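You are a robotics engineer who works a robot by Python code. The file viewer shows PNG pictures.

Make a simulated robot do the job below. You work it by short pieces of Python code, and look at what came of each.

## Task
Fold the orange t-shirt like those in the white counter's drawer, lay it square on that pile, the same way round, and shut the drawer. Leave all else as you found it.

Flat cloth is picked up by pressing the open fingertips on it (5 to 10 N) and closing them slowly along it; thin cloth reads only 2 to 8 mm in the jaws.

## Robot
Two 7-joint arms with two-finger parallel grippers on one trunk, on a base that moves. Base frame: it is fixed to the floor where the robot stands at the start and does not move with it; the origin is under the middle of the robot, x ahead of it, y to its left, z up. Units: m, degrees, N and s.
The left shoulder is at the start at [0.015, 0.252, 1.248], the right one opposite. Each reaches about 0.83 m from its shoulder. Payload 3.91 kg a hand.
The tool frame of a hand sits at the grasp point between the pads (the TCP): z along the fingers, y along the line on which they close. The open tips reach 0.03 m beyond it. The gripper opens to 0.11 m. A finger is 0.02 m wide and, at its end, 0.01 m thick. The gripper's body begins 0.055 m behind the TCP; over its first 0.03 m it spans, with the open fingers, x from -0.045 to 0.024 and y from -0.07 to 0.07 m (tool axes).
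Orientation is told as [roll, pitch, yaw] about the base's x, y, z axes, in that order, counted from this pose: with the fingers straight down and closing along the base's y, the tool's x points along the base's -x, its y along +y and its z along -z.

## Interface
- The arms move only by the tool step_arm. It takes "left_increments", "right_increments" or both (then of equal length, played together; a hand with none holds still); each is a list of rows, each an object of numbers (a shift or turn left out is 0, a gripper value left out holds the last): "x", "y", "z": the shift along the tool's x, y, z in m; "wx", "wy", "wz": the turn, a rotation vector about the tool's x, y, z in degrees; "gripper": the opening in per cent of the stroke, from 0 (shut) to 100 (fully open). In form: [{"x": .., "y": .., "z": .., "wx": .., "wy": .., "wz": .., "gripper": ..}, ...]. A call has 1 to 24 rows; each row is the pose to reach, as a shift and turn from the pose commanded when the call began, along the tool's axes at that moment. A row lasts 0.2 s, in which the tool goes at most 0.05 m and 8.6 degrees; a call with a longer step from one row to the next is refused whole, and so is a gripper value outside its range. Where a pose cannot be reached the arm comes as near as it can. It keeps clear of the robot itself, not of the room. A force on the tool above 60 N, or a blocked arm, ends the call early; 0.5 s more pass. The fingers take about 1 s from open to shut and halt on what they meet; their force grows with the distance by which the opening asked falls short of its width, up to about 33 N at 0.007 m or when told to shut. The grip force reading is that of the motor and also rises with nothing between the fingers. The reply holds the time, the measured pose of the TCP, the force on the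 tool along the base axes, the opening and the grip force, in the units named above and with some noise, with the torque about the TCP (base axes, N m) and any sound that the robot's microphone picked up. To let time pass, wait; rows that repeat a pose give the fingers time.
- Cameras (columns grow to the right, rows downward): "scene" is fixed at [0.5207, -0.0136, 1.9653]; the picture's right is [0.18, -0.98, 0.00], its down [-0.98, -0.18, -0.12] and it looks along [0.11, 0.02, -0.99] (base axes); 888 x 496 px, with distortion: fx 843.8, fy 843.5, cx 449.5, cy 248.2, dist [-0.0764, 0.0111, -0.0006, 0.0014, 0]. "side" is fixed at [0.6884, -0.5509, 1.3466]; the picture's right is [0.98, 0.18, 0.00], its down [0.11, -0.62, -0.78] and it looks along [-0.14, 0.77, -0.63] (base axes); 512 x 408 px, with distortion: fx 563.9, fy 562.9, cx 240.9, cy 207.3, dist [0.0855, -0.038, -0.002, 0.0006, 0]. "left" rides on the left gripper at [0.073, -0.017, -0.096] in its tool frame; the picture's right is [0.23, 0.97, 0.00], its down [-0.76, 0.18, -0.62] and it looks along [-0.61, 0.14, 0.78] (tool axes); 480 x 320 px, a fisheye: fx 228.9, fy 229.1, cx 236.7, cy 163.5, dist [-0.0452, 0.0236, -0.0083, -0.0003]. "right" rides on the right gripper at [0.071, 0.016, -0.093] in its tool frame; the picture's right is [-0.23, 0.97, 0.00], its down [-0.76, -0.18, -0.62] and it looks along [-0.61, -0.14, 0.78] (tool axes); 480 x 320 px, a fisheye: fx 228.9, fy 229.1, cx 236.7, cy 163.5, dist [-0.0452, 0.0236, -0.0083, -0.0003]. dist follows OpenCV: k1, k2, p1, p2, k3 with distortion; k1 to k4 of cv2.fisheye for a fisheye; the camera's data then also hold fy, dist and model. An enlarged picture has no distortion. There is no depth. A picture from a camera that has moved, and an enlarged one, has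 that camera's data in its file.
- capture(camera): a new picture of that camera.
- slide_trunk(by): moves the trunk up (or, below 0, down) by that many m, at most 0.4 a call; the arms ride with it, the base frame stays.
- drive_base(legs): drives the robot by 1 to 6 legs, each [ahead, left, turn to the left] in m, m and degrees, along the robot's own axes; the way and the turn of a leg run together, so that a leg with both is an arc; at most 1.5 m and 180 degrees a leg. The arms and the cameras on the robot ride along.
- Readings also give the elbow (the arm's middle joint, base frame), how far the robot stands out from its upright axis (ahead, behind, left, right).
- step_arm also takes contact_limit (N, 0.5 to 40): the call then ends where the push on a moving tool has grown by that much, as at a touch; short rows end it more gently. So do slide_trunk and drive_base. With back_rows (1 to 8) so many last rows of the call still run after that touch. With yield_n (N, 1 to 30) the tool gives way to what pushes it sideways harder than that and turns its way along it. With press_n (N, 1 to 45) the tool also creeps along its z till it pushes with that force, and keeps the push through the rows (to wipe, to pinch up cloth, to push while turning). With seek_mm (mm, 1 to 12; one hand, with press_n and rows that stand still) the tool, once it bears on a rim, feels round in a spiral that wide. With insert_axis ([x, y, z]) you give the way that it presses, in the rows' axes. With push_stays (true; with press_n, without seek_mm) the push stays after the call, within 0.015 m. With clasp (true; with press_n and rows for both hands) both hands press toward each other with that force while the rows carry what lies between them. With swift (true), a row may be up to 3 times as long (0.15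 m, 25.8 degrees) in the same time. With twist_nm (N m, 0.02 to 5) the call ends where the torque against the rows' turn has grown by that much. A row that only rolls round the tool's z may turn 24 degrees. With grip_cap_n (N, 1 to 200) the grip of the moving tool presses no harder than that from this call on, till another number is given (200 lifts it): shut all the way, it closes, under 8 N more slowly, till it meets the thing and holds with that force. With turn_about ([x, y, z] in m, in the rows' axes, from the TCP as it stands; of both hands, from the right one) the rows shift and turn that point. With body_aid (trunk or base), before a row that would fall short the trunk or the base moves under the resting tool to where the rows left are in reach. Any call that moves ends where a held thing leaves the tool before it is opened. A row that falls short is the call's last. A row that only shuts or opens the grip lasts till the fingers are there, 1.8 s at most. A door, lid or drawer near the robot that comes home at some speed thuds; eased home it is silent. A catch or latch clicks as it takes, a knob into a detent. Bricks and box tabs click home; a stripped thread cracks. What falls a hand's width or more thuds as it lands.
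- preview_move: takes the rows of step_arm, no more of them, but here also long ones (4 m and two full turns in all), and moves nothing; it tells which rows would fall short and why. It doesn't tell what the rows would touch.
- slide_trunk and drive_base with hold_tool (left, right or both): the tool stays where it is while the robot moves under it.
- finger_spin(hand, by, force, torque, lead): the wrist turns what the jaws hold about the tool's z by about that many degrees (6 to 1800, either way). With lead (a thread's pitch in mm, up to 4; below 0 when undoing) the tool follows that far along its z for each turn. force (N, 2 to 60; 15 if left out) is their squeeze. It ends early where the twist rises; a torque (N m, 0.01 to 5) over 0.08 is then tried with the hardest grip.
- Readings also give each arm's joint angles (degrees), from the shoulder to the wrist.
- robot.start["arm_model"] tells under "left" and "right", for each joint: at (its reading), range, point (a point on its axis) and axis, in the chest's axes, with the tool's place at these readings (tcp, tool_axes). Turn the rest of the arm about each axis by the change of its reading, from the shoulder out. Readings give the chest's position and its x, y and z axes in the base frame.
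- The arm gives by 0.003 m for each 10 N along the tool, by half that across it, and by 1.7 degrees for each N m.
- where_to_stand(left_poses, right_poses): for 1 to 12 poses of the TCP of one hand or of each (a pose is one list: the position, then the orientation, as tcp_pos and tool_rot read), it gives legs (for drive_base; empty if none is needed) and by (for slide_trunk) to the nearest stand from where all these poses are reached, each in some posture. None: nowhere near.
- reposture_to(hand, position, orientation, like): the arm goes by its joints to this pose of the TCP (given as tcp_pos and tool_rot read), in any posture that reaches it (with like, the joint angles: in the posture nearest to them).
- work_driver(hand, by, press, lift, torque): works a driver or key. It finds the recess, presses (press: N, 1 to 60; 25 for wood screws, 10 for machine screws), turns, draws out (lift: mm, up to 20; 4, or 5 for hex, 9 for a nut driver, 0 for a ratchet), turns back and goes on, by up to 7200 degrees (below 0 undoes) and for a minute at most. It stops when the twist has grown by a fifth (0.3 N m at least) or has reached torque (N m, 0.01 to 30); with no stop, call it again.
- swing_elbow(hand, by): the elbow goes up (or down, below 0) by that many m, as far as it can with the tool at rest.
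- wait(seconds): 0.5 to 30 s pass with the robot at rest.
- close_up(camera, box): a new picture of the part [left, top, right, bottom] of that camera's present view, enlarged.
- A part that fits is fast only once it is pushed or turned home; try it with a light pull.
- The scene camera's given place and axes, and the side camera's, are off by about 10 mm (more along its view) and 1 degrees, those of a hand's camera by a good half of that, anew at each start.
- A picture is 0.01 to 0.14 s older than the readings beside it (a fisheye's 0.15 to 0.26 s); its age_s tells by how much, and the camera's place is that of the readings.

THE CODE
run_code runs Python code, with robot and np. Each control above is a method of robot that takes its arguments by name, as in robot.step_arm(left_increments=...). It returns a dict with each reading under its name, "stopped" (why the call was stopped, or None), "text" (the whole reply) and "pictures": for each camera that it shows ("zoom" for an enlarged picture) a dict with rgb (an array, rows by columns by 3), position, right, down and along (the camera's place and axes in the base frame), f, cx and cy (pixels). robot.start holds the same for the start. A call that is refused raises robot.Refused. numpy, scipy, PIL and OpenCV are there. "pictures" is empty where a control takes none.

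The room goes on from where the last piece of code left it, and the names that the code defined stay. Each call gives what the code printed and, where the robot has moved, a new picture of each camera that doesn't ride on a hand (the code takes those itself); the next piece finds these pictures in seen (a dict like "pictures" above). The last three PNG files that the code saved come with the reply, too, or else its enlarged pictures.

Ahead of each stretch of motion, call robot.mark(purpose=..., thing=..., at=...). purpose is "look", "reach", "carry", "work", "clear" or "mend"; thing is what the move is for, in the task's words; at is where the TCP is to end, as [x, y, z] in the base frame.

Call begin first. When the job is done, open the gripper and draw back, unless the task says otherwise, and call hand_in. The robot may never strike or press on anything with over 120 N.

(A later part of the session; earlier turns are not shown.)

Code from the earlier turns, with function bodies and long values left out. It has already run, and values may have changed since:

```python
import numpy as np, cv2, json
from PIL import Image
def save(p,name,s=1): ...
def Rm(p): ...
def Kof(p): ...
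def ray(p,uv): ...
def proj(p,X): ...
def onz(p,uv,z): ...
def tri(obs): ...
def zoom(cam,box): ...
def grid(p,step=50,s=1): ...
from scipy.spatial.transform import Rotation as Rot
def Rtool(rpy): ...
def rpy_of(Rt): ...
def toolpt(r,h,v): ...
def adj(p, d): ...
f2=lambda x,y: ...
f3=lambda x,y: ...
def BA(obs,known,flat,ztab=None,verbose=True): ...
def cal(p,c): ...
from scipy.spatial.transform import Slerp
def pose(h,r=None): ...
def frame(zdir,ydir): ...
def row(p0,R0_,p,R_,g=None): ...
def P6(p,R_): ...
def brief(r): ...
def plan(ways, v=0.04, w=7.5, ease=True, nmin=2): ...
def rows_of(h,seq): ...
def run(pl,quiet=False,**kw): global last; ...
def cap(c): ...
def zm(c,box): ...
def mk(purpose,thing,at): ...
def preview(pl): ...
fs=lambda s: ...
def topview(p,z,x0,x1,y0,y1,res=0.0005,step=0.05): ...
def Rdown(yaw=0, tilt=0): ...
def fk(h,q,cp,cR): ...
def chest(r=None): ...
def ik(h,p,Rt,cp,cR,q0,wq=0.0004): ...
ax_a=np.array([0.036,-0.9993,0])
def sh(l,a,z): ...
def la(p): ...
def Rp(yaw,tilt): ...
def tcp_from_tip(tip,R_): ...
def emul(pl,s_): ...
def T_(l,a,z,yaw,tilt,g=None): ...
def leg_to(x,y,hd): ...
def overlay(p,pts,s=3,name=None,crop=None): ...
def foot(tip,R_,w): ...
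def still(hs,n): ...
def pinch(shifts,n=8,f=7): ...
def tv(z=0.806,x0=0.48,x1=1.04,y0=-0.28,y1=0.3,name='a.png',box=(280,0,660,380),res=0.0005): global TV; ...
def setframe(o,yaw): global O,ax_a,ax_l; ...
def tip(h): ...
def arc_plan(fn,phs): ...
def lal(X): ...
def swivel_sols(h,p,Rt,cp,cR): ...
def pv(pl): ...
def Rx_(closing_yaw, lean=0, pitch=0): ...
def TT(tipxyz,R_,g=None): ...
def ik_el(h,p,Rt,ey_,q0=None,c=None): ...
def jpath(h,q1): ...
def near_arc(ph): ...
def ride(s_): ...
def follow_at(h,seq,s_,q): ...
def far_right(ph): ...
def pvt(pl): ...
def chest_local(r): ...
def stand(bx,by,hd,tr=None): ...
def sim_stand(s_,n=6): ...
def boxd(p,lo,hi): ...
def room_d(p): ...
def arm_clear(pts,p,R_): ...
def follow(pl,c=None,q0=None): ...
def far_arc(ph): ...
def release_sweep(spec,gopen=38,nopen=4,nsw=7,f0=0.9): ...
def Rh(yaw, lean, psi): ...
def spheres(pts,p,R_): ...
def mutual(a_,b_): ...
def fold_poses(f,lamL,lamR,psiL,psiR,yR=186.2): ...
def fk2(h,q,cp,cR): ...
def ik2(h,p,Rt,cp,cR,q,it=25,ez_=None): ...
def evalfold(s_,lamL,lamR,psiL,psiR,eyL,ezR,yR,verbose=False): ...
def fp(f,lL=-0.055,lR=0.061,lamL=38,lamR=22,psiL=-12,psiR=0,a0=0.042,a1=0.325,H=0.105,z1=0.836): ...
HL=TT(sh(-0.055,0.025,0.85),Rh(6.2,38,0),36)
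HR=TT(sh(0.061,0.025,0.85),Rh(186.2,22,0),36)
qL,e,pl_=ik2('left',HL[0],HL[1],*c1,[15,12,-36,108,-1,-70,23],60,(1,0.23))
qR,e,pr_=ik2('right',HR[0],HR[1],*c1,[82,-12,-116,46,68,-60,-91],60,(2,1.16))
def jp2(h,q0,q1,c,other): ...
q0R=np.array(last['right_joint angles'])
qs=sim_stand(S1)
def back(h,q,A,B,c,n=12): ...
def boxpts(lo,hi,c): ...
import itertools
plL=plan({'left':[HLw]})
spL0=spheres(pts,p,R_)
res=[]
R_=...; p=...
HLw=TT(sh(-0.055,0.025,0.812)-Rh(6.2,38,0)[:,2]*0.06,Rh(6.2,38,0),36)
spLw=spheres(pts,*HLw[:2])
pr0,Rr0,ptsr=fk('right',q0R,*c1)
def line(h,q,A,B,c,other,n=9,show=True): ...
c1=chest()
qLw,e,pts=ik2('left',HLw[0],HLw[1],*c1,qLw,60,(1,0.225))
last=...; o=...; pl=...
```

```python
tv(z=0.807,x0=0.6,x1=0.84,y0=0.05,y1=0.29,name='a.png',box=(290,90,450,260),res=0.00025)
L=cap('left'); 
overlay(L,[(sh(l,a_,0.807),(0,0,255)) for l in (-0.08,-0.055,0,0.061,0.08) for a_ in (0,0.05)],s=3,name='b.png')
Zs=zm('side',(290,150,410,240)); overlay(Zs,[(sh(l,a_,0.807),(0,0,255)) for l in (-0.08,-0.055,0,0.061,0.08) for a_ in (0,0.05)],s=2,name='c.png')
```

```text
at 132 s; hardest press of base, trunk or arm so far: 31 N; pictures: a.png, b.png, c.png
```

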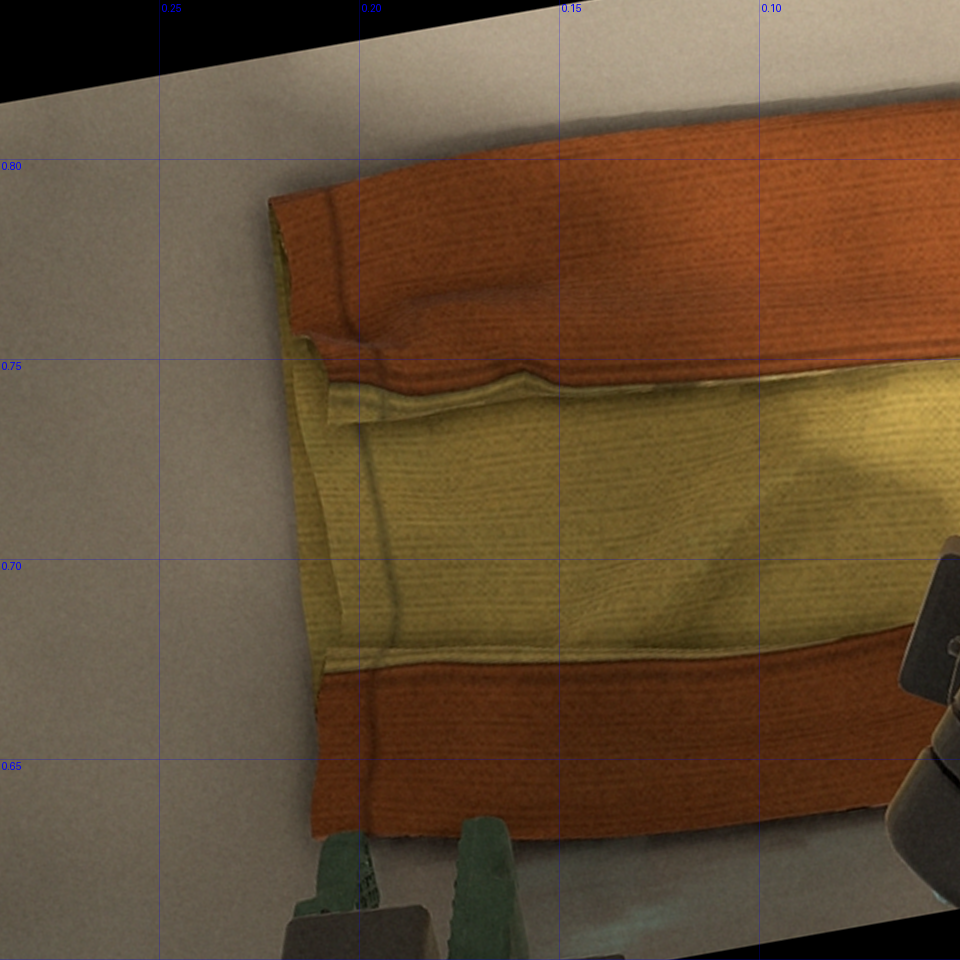

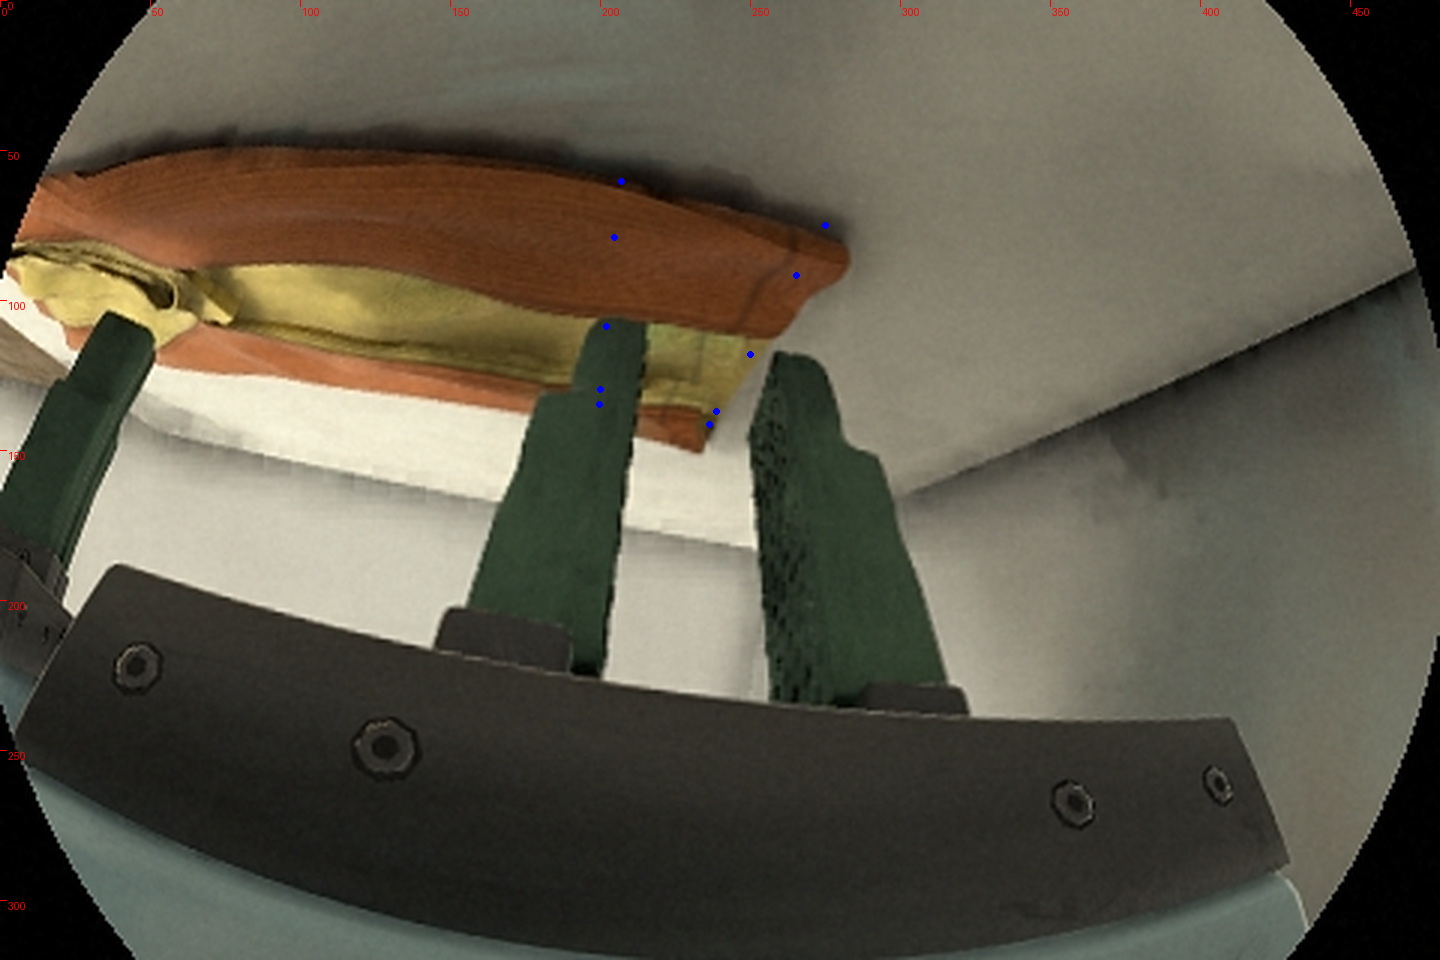

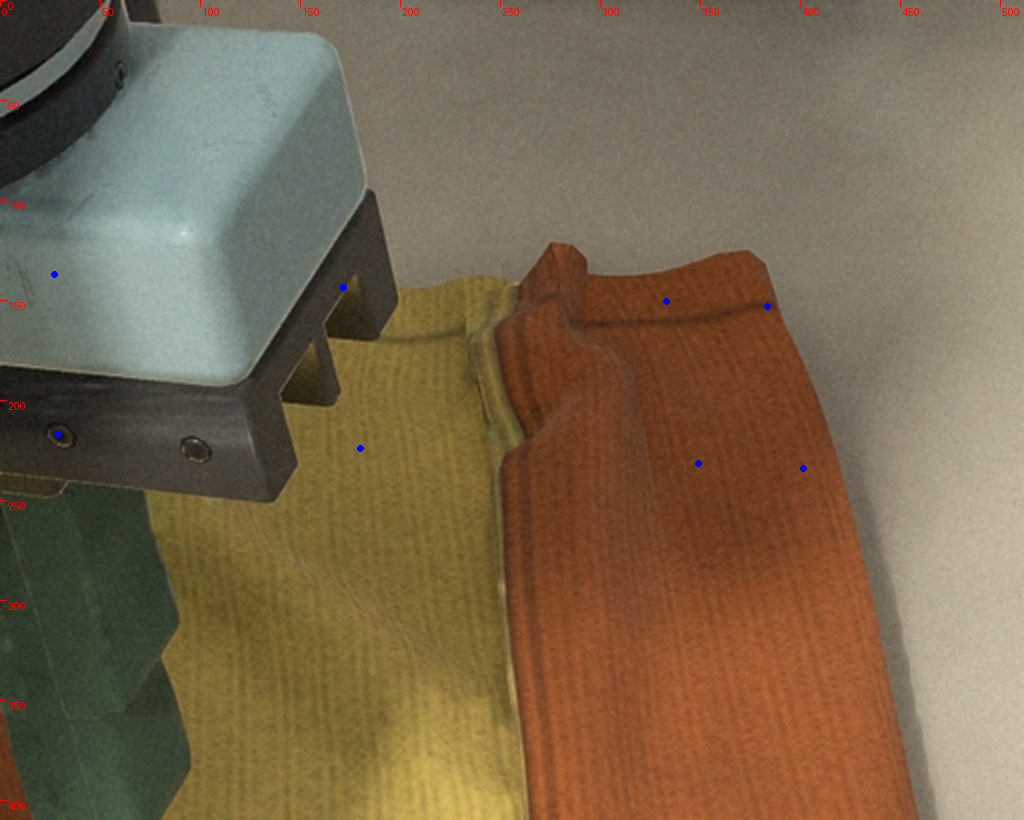

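```python
mk('reach','orange t-shirt (hem corners)',HR[0])
run(pl,quiet=True)
if not last['stopped']:
    print(last['right_elbow'],last['right_joint angles'])
    last=robot.swing_elbow(hand='right',by=round(1.18-last['right_elbow'][2],3)); brief(last)
    HL=TT(sh(-0.053,0.027,0.835),Rh(6.2,38,0),36); HR=TT(sh(0.065,0.027,0.835),Rh(186.2,22,0),36)
    pl=plan({'left':[TT(sh(-0.07,0.026,0.852),Rh(6.2,38,0),36),HL],'right':[TT(sh(0.067,0.045,0.86),Rh(186.2,22,0),36),HR]},v=0.025)
    o=follow(pl); print(o['ok'],len(pl['right']),pv(pl))
```

```text
[0.637, -0.1872, 1.065] [62.1, 2.3, -64.6, 71.1, 26.3, -90.2, -107.2]
t=137.0 stopped=None
 left: p=[0.605, 0.1761, 0.8836] rot=[0.2, -38.1, 6.0] F=[0.5, 0.1, 0.5] w=0.04 gf=0.0 q=[10.1, 12.0, -30.1, 121.0, 0.2, -79.4, 17.6] el=[0.205, 0.2229, 0.9261]
 right: p=[0.7809, 0.1201, 0.9028] rot=[0.1, 22.2, -173.6] F=[-0.3, 0.2, -0.4] w=0.04 gf=0.1 q=[87.7, 4.5, -105.9, 71.1, 61.2, -70.6, -86.8] el=[0.6881, -0.1769, 1.183]
 base=[0.2855, -0.0756, 22.7] out=[0.58, 0.28, 0.38, 0.32] chest=[0.2728, -0.0803, 1.2573] trunk=[-0.507, 0.007]
 hardest press of base, trunk or arm so far: 31 N | stops so far: 3
left q6 -79..-74 q4 111..120 q2 min 9 elbow y 0.219..0.223 z min 0.926 clear (np.float64(0.055), 'wall#4') at row 0 err 0.0000 end q [ 15.   9. -30. 111.   1. -74.  17.]
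right q6 -70..-66 q4 43..68 q2 min -13 elbow y -0.166..-0.095 z min 1.148 clear (np.float64(0.085), 'wall#12') at row 4 err 0.0000 end q [  81.  -13. -106.   43.   63.  -66.  -96.]
True 5 ok
at 137 s; hardest press of base, trunk or arm so far: 31 N; pictures: scene, side
```

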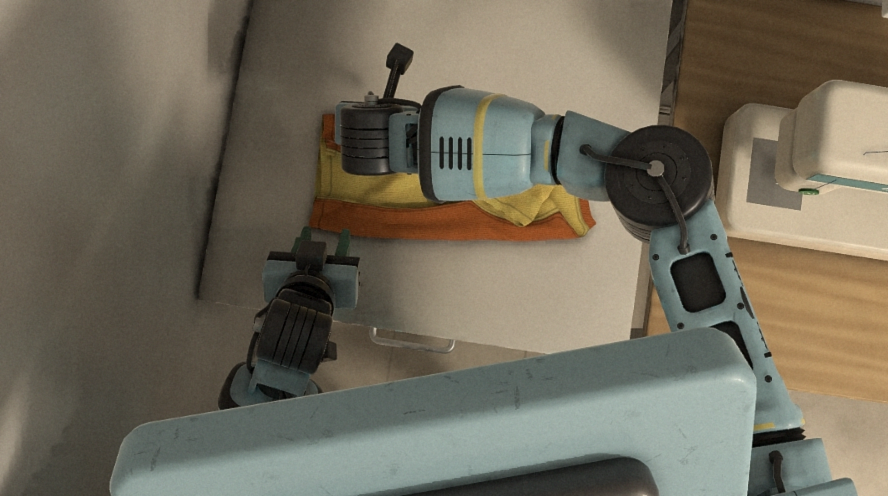

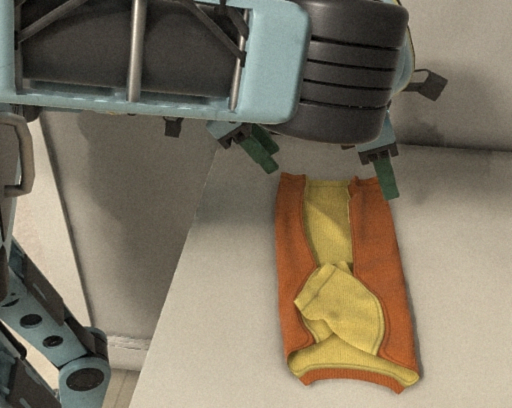

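```python
run(pl)
ims=[]
for h in ('left','right'):
    P=cap(h); t_=tip(h); R_=pose(h)[1]; t0=t_.copy(); 
    low=t_-0.01*R_[:,0]*np.sign(R_[2,0])  # lowest corner
    im=overlay(P,foot(low,R_,0.04)+[(sh(l,0,0.807),(255,0,0)) for l in (-0.08,0,0.08)],s=3,crop=(120,40,360,200)); ims.append(im)
W=Image.new('RGB',(1440,480)); W.paste(ims[0],(0,0)); W.paste(ims[1],(720,0)); W.save('a.png')
Zs=zm('side',(250,120,420,240)); grid(Zs,s=2).save('b.png')
```

```text
t=138.5 stopped=None
 left: p=[0.6435, 0.1782, 0.8583] rot=[0.2, -38.1, 6.0] F=[0.1, 0.0, 0.4] w=0.04 gf=0.0 q=[14.5, 9.4, -30.4, 110.6, 0.5, -74.1, 17.0] el=[0.234, 0.2188, 0.9279]
 right: p=[0.7682, 0.1914, 0.8628] rot=[-0.3, 21.9, -173.8] F=[-0.6, -0.3, -0.2] w=0.04 gf=0.1 q=[80.4, -12.5, -104.5, 43.3, 61.6, -65.8, -95.8] el=[0.6262, -0.097, 1.1471]
 base=[0.2855, -0.0756, 22.7] out=[0.6, 0.28, 0.36, 0.32] chest=[0.2728, -0.0804, 1.2573] trunk=[-0.507, 0.007]
 left joints allow a turn about the tool's z of: [300.0, -30.0] | right joints allow a turn about the tool's z of: [280.0, -80.0] | hardest press of base, trunk or arm so far: 31 N | stops so far: 3
at 138 s; hardest press of base, trunk or arm so far: 31 N; pictures: scene, side, a.png, b.png
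```

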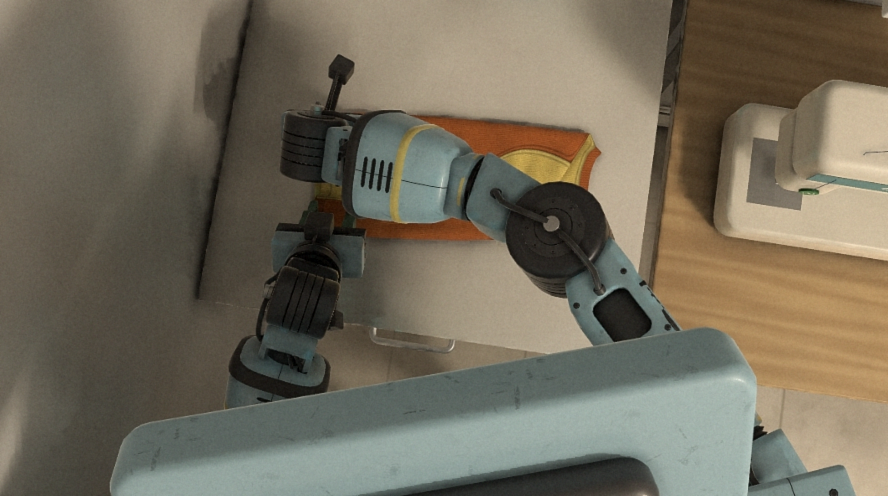

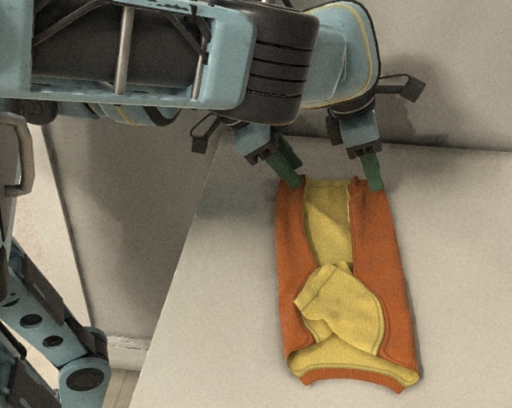

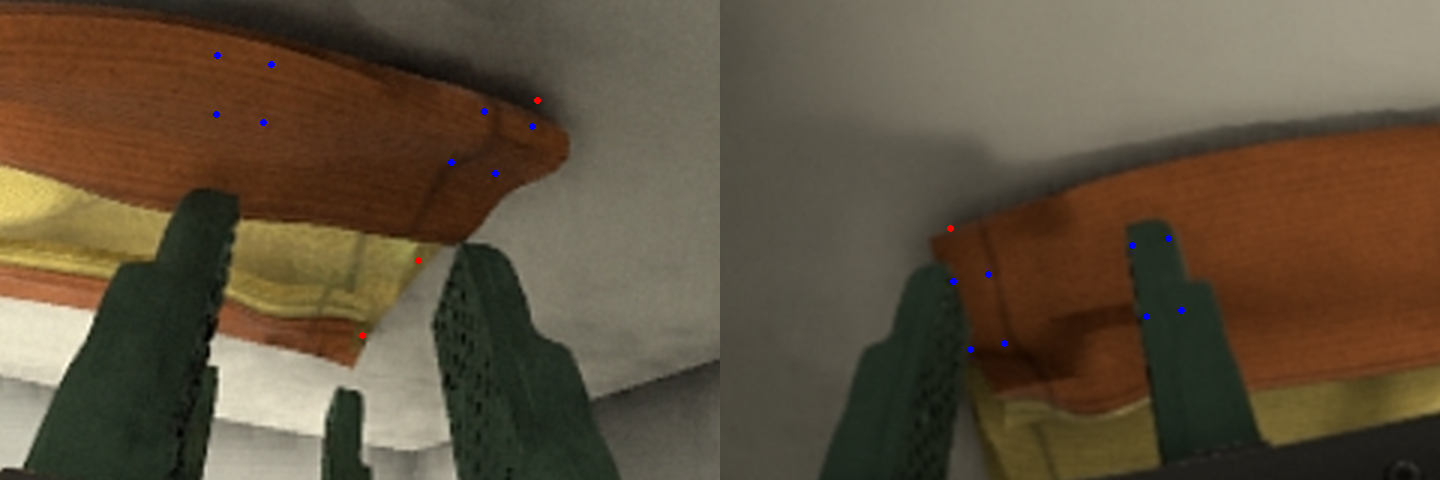

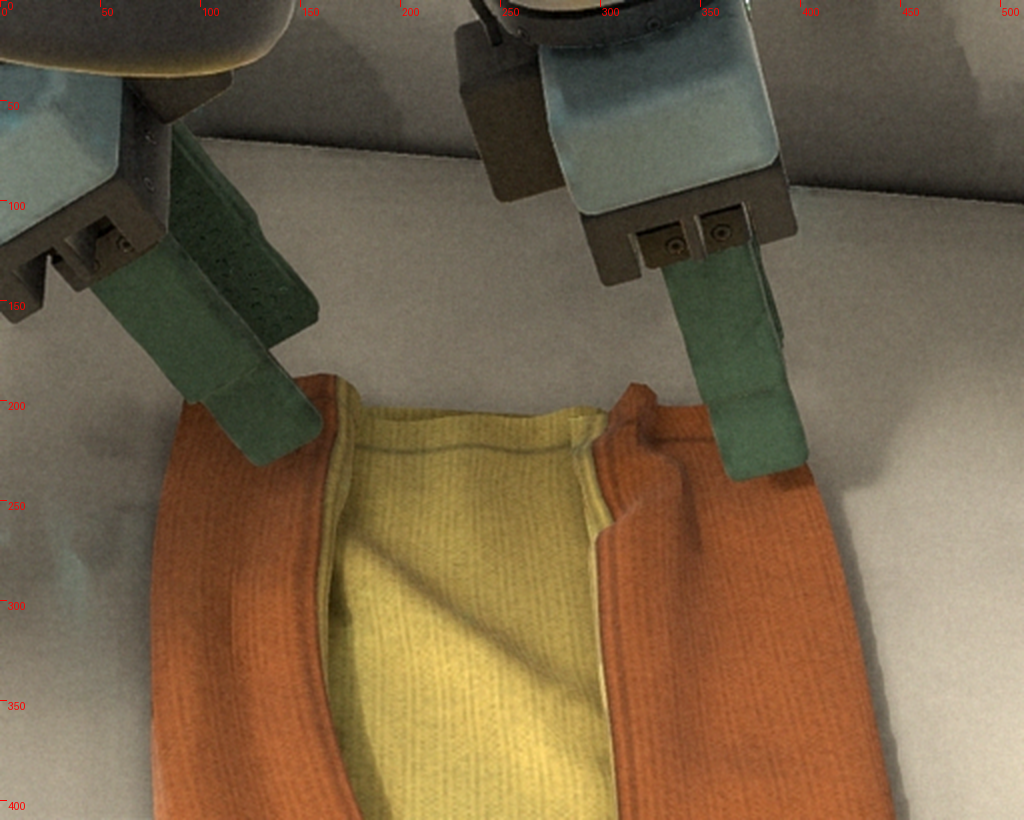

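```python
PL_=TT(sh(-0.055,0.0255,0.8145),Rh(6.2,38,0),36); PR_=TT(sh(0.063,0.027,0.812),Rh(186.2,22,0),36)
mk('reach','orange t-shirt (hem corners)',PL_[0])
pl=plan({'left':[PL_],'right':[PR_]},v=0.01); run(pl,quiet=True); print(last['left_contact_force'],last['right_contact_force'])
run(still(('left','right'),6),press_n=7)
print({h:(np.round(la(tip(h)),4),tip(h)[2].round(4)) for h in ('left','right')})
ims=[grid(cap(h),s=3).crop((360,120,1080,600)) for h in ('left','right')]
W=Image.new('RGB',(1440,480)); W.paste(ims[0],(0,0)); W.paste(ims[1],(720,0)); W.save('a.png')
print([float(pose(h)[1][:,1]@ax_a) for h in ('left','right')])
```

```text
[0.6, -0.1, 1.6] [-0.1, 0.0, 0.1]
t=141.1 stopped=None
 left: p=[0.6438, 0.1798, 0.8366] rot=[-0.1, -38.0, 6.4] F=[-0.5, 0.2, 5.0] w=0.04 gf=0.1 q=[13.7, 9.4, -30.4, 107.2, 0.2, -70.1, 17.3] el=[0.2299, 0.2169, 0.9268]
 right: p=[0.7678, 0.1926, 0.8375] rot=[-0.1, 21.9, -174.1] F=[-1.8, -2.0, 8.6] w=0.0396 gf=0.0 q=[76.7, -16.1, -104.7, 34.6, 60.9, -62.7, -99.0] el=[0.606, -0.0839, 1.1309]
 base=[0.2854, -0.0756, 22.7] out=[0.6, 0.28, 0.36, 0.32] chest=[0.2716, -0.081, 1.2574] trunk=[-0.507, 0.007]
 left_mean force: [-0.62, 0.01, 4.28] | right_mean force: [-1.31, -0.93, 4.71] | left joints allow a turn about the tool's z of: [300.0, -30.0] | right joints allow a turn about the tool's z of: [270.0, -70.0] | hardest press of base, trunk or arm so far: 31 N | stops so far: 3
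{'left': (array([-0.0529,  0.0256]), np.float64(0.813)), 'right': (array([0.0645, 0.0263]), np.float64(0.8097))}
[-0.9999961353950377, 0.9999881777215658]
at 141 s; hardest press of base, trunk or arm so far: 31 N; pictures: scene, side, a.png
```

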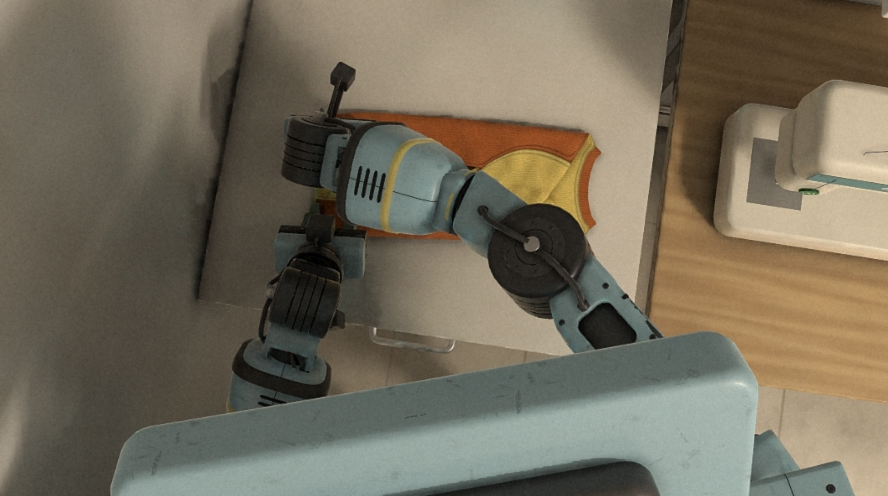

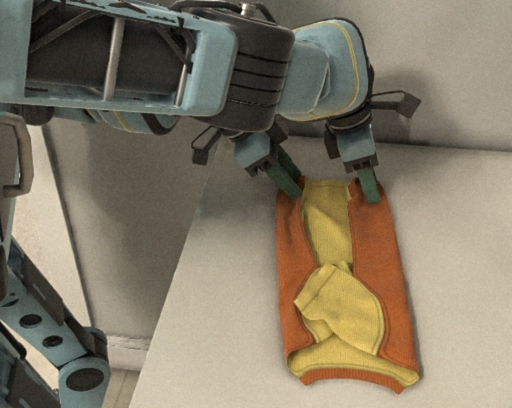

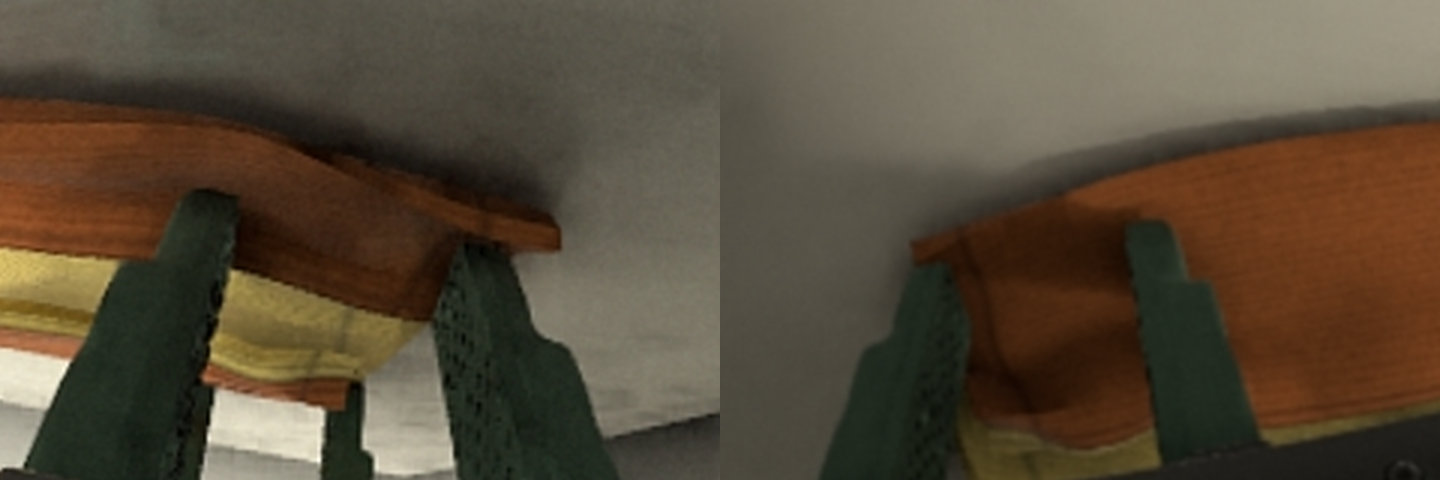

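```python
mk('work','orange t-shirt (pinch hem corners)',pose('left')[0])
pinch({'left':-0.0165,'right':0.0165})
print({h:(np.round(la(tip(h)),4),tip(h)[2].round(4)) for h in ('left','right')})
def two(name='a.png',box=(360,120,1080,600)):
    ims=[grid(cap(h),s=3).crop(box) for h in ('left','right')]; w,hh=ims[0].size
    W=Image.new('RGB',(2*w,hh)); W.paste(ims[0],(0,0)); W.paste(ims[1],(w,0)); W.save(name)
two(); grid(zm('side',(250,130,420,250)),s=2).save('b.png')
```

```text
t=143.3 stopped=None
 left: p=[0.6474, 0.1645, 0.8366] rot=[-0.4, -38.2, 6.9] F=[-0.1, 2.0, 8.1] w=0.005 gf=32.9 q=[13.6, 7.5, -31.5, 106.6, -2.1, -70.2, 18.4] el=[0.2329, 0.206, 0.926]
 right: p=[0.7703, 0.1774, 0.8381] rot=[-0.3, 22.1, -174.0] F=[-0.6, 0.6, 7.3] w=0.0068 gf=12.5 q=[77.8, -11.0, -105.2, 43.5, 59.3, -63.7, -95.0] el=[0.627, -0.1059, 1.133]
 base=[0.2855, -0.0756, 22.7] out=[0.59, 0.28, 0.35, 0.32] chest=[0.2717, -0.0802, 1.2577] trunk=[-0.507, 0.007]
 left_mean force: [-0.3, 2.13, 8.6] | right_mean force: [-1.04, 1.57, 6.32] | left joints allow a turn about the tool's z of: [300.0, -30.0] | right joints allow a turn about the tool's z of: [280.0, -80.0] | hardest press of base, trunk or arm so far: 31 N | stops so far: 3
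{'left': (array([-0.0509,  0.0412]), np.float64(0.813)), 'right': (array([0.0654, 0.0416]), np.float64(0.8103))}
at 143 s; hardest press of base, trunk or arm so far: 31 N; pictures: scene, side, a.png, b.png
```

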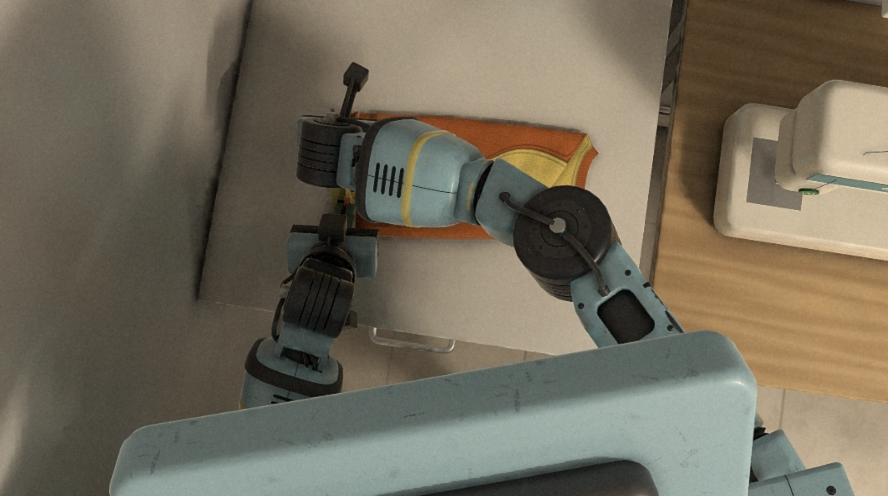

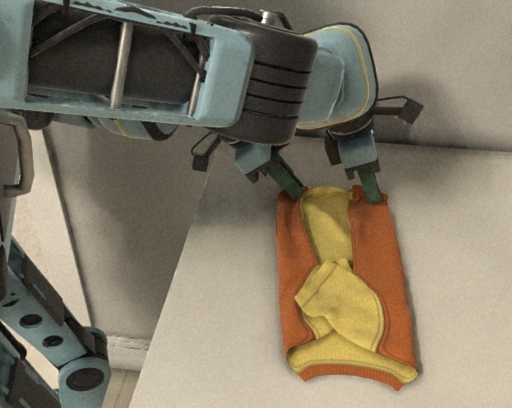

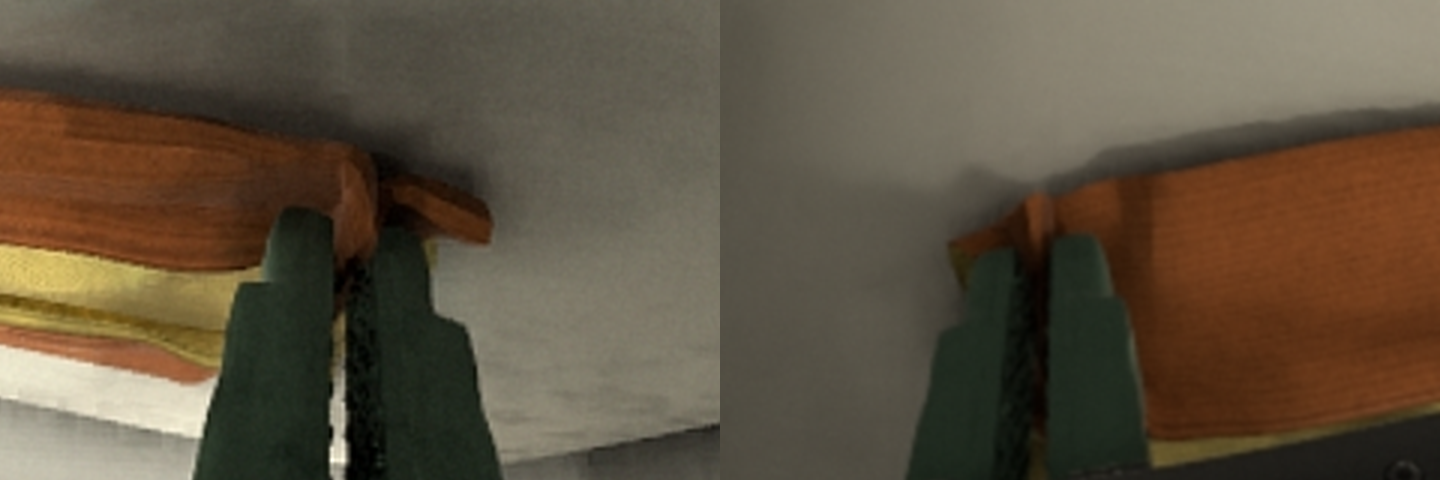

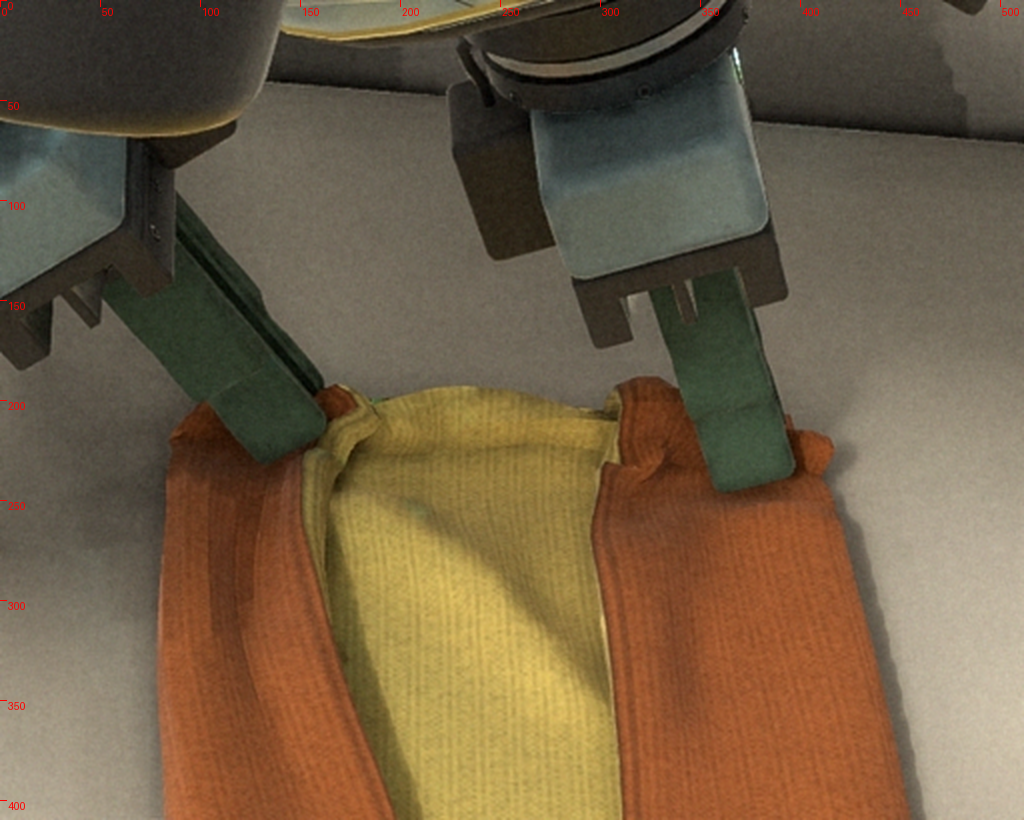

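```python
lL,lR=-0.052,0.0655
def fpt(a_,z_,psi): return TT(sh(lL,a_,z_+0.002),Rh(6.2,38,psi),0),TT(sh(lR,a_,z_),Rh(186.2,22,0),0)
ARC=[(0.058,0.845,-1),(0.095,0.888,-3),(0.14,0.917,-5),(0.185,0.927,-7),(0.23,0.919,-9),(0.275,0.892,-11),(0.303,0.86,-12),(0.315,0.840,-12)]
W_=[fpt(*x) for x in ARC]
full=plan({'left':[w[0] for w in W_],'right':[w[1] for w in W_]},v=0.02)
o=follow(full); print(o['ok'],len(full['left']),pv(full)); print(o['left'][::3,:10].round(2)); print(o['right'][::3,:10].round(2))
if o['ok']:
    mk('work','orange t-shirt (fold in half)',W_[-1][0][0])
    pl=plan({'left':[w[0] for w in W_[:3]],'right':[w[1] for w in W_[:3]]},v=0.02); run(pl)
    two(box=(0,0,1440,960)); Image.open('a.png').resize((1920,640)).save('a.png'); grid(zm('side',(200,60,480,400)),s=2).save('b.png')
```

```text
left q6 -90..-70 q4 89..116 q2 min -18 elbow y 0.063..0.205 z min 0.926 clear (np.float64(0.052), 'counter#10') at row 0 err 0.0000 end q [ 15. -18. -51.  89. -20. -70.  39.]
right q6 -76..-65 q4 47..103 q2 min -9 elbow y -0.377..-0.113 z min 1.139 clear (np.float64(0.013), 'machine#5') at row 19 err 0.0000 end q [  86.   39. -110.  102.   48.  -65.  -85.]
False 20 ok
[[ 13.92   7.08 -31.71 107.81  -2.06 -71.88  18.33   0.23   0.2    0.93]
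 [ 15.98   3.43 -33.36 113.45  -3.08 -80.94  18.93   0.25   0.19   0.93]
 [ 18.07  -2.13 -36.43 115.66  -5.97 -87.58  20.84   0.28   0.16   0.93]
 [ 19.03  -8.27 -40.76 114.06  -9.99 -90.14  24.03   0.29   0.13   0.94]
 [ 18.15 -13.25 -45.2  108.6  -13.83 -87.16  28.45   0.3    0.1    0.94]
 [ 16.41 -16.41 -48.62 100.42 -16.79 -80.04  33.46   0.29   0.08   0.95]
 [ 15.21 -18.22 -50.73  90.32 -19.48 -71.07  38.48   0.29   0.06   0.95]]
[[  79.07   -9.35 -104.97   46.92   59.4   -64.98  -93.89    0.63   -0.11    1.14]
 [  85.16   -0.13 -103.78   64.38   60.14  -70.93  -88.92    0.67   -0.15    1.17]
 [  89.59    9.14 -102.92   78.71   60.92  -74.64  -85.96    0.7    -0.2     1.2 ]
 [  92.25   18.83 -102.99   90.62   60.87  -76.08  -84.55    0.71   -0.26    1.21]
 [  92.48   27.97 -104.51   99.04   58.74  -74.74  -84.36    0.72   -0.31    1.21]
 [  90.37   35.09 -107.07  103.05   54.55  -71.04  -84.75    0.71   -0.35    1.2 ]
 [  86.35   38.88 -109.78  102.34   49.31  -65.8   -84.84    0.71   -0.37    1.19]]
at 143 s; hardest press of base, trunk or arm so far: 31 N; pictures: scene, side
```

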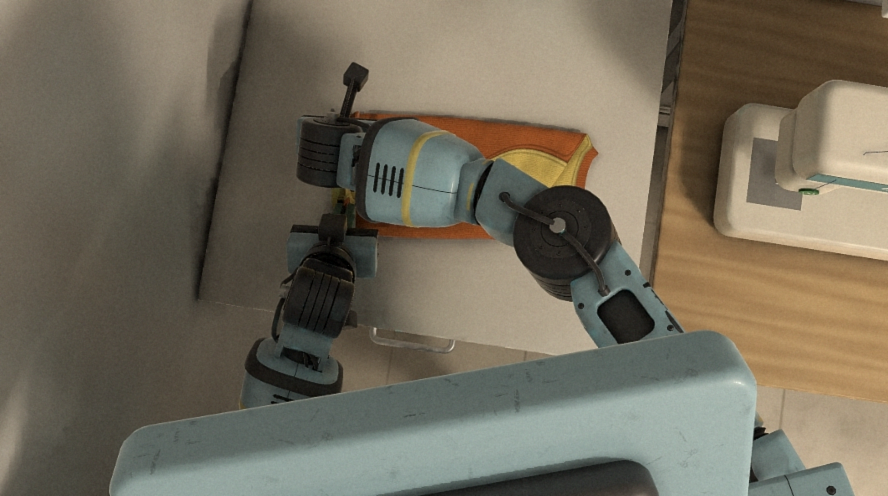

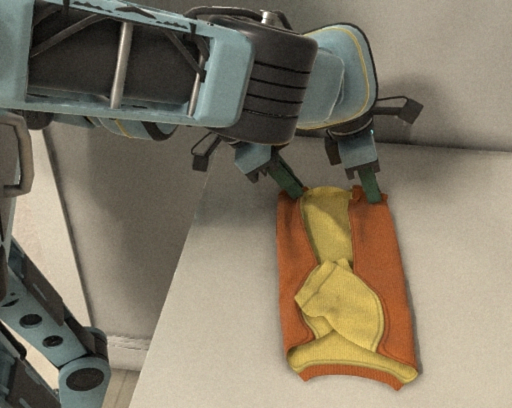

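```python
L=cap('left'); Rr=cap('right')
bp=boxpts([0.745,-0.5,0.85],[0.89,-0.33,1.1],(255,0,0))
overlay(L,bp,s=3,name='a.png'); overlay(Rr,bp,s=3,name='b.png')
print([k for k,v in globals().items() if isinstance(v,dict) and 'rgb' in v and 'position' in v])
for k,v in list(globals().items()):
    if isinstance(v,dict) and 'rgb' in v and 'position' in v and v['rgb'].shape[1]==480:
        d=np.array([0.8,-0.37,1.03])-v['position']; d/=np.linalg.norm(d); print(k,np.round(v['position'],2),round(float(np.degrees(np.arccos(d@v['along'])))),proj(v,np.array([0.8,-0.37,1.03])).round())
```

```text
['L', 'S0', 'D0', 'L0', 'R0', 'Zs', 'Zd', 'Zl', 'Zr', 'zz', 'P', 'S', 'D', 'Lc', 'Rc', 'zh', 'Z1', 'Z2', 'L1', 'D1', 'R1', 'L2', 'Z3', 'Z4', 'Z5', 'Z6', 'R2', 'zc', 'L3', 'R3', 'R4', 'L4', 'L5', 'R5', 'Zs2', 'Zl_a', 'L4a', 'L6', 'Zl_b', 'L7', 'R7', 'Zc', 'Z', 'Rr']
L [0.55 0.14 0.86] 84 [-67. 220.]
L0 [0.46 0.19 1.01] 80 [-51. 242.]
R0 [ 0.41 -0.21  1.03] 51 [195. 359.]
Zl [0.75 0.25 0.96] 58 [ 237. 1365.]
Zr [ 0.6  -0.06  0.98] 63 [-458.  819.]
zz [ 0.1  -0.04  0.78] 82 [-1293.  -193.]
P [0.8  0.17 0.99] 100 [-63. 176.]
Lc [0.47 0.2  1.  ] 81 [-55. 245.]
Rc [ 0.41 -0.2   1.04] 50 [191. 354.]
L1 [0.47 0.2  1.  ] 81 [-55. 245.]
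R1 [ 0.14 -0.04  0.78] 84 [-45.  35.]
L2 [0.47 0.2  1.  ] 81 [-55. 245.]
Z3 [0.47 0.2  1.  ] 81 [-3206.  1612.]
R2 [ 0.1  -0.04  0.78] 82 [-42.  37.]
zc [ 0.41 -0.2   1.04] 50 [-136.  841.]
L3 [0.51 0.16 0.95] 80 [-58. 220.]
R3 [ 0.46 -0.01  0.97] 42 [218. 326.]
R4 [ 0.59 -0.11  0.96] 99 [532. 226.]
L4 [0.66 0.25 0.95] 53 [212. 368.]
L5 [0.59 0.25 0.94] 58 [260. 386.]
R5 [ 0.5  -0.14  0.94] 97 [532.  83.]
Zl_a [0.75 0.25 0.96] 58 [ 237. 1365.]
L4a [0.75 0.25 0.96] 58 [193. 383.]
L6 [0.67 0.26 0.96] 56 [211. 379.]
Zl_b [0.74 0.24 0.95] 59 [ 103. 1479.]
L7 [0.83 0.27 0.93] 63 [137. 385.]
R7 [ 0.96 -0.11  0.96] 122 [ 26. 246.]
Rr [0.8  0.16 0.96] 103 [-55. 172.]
at 143 s; hardest press of base, trunk or arm so far: 31 N; pictures: a.png, b.png
```

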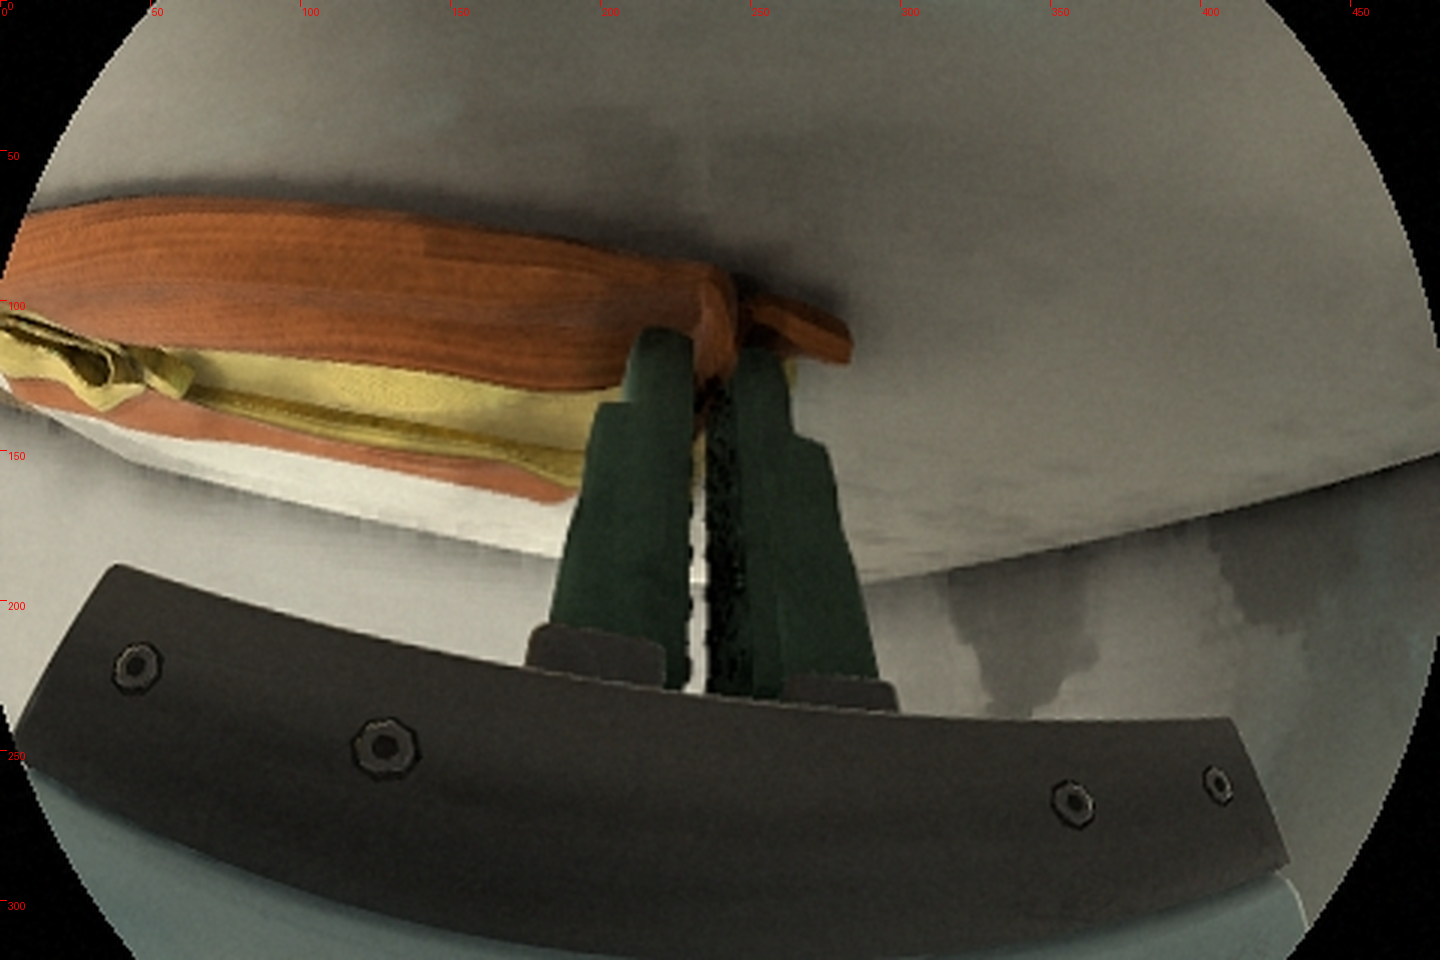

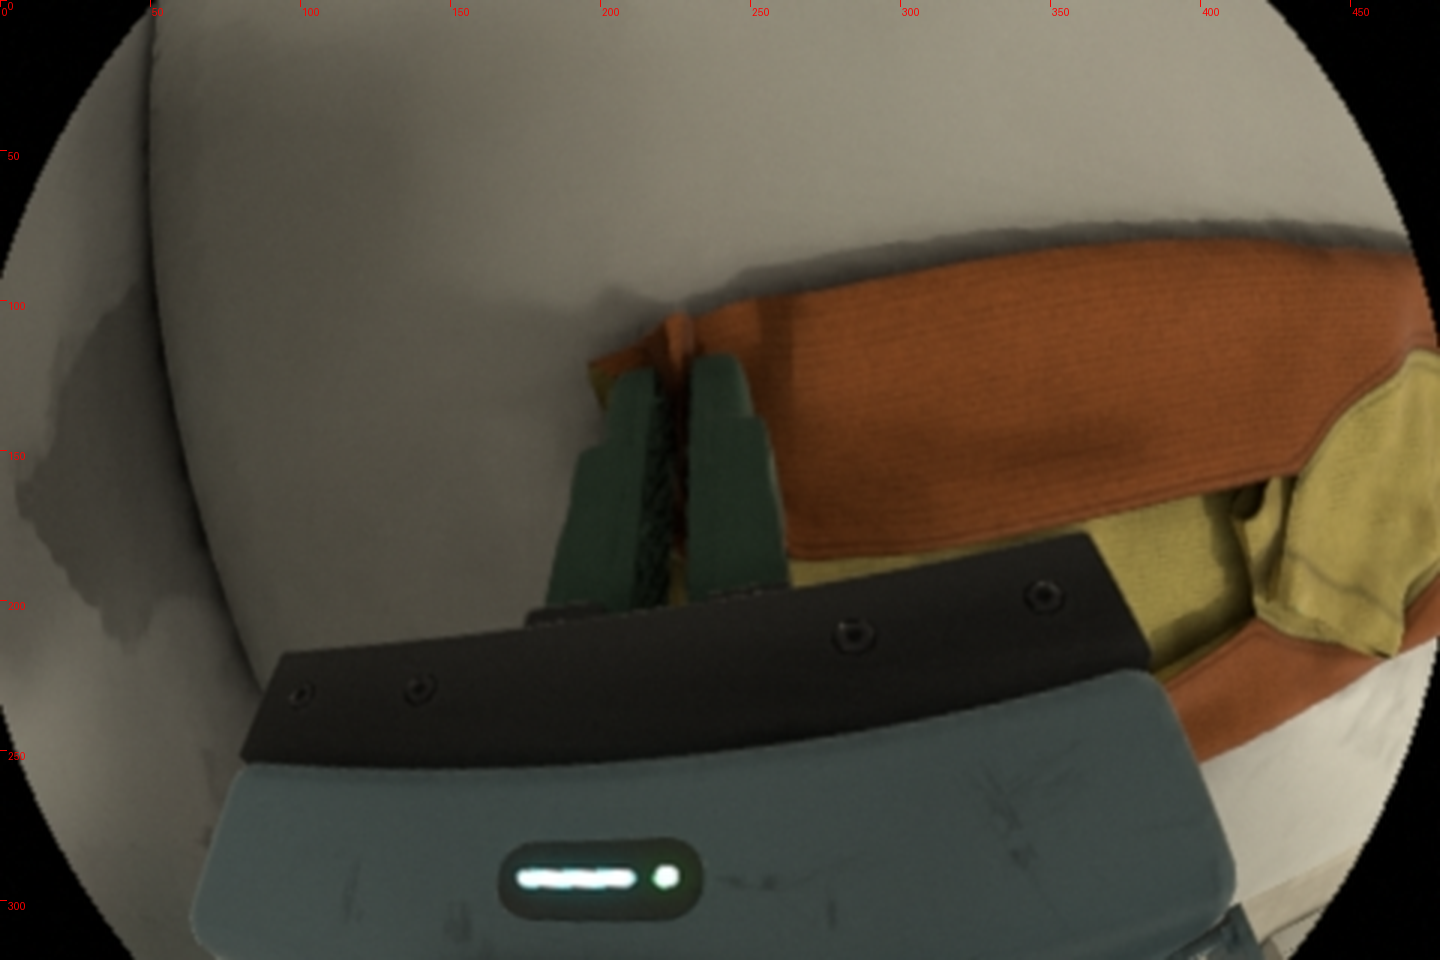

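```python
S=cap('scene')
print('base',onz(S,[(714,230),(727,108),(880,253)],0.83).round(3).tolist()); print('plate',onz(S,[(747,202),(753,138),(801,209)],0.835).round(3).tolist())
for z in (0.98,1.02,1.06,1.10,1.14): print(z,onz(S,[(812,172),(826,82),(806,130),(880,180),(880,88)],z)[:,:2].round(3).tolist())
for psiR,lam2 in ((0,22),(8,22),(15,22),(-8,22),(0,15)):
    ways=[]
    for (a_,z_,psi) in ARC: f=psi/-12; ways.append(TT(sh(lR,a_,z_),Rh(186.2,22+(lam2-22)*f,psiR*f),0))
    print(psiR,lam2,end=' '); o=follow(plan({'right':ways},v=0.02)); print('   ',o['right'][-1,7:10].round(3))
```

```text
base [[0.72, -0.333, 0.83], [0.891, -0.328, 0.83], [0.728, -0.564, 0.83]]
plate [[0.764, -0.371, 0.835], [0.854, -0.367, 0.835], [0.768, -0.446, 0.835]]
0.98 [[0.782, -0.397], [0.895, -0.401], [0.832, -0.384], [0.788, -0.48], [0.9, -0.468]]
1.02 [[0.772, -0.382], [0.88, -0.385], [0.819, -0.369], [0.777, -0.461], [0.885, -0.449]]
1.06 [[0.761, -0.366], [0.864, -0.369], [0.806, -0.353], [0.766, -0.442], [0.869, -0.43]]
1.1 [[0.75, -0.35], [0.849, -0.353], [0.793, -0.338], [0.755, -0.423], [0.853, -0.412]]
1.14 [[0.739, -0.334], [0.834, -0.337], [0.781, -0.323], [0.744, -0.404], [0.838, -0.393]]
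0 22 right q6 -76..-65 q4 47..103 q2 min -9 elbow y -0.377..-0.113 z min 1.139 clear (np.float64(0.013), 'machine#5') at row 19 err 0.0000 end q [  86.   39. -110.  102.   48.  -65.  -85.]
    [ 0.705 -0.377  1.182]
8 22 right q6 -73..-57 q4 47..106 q2 min -9 elbow y -0.405..-0.113 z min 1.139 clear (np.float64(0.009), 'machine#5') at row 19 err 0.0000 end q [  83.   44. -108.  104.   46.  -57.  -84.]
    [ 0.696 -0.405  1.178]
15 22 right q6 -71..-50 q4 47..107 q2 min -9 elbow y -0.427..-0.114 z min 1.139 clear (np.float64(-0.008), 'machine#6') at row 19 err 0.0000 end q [  81.   48. -106.  105.   44.  -50.  -84.]
    [ 0.687 -0.427  1.173]
-8 22 right q6 -80..-65 q4 47..100 q2 min -9 elbow y -0.346..-0.112 z min 1.139 clear (np.float64(0.028), 'machine#5') at row 18 err 0.0000 end q [  87.   34. -112.   99.   51.  -72.  -86.]
    [ 0.711 -0.346  1.186]
0 15 right q6 -76..-65 q4 47..99 q2 min -9 elbow y -0.375..-0.113 z min 1.139 clear (np.float64(0.011), 'machine#5') at row 19 err 0.0000 end q [  85.   39. -107.   97.   59.  -65.  -94.]
    [ 0.705 -0.375  1.181]
at 143 s; hardest press of base, trunk or arm so far: 31 N; pictures: none, as the robot has not moved
```

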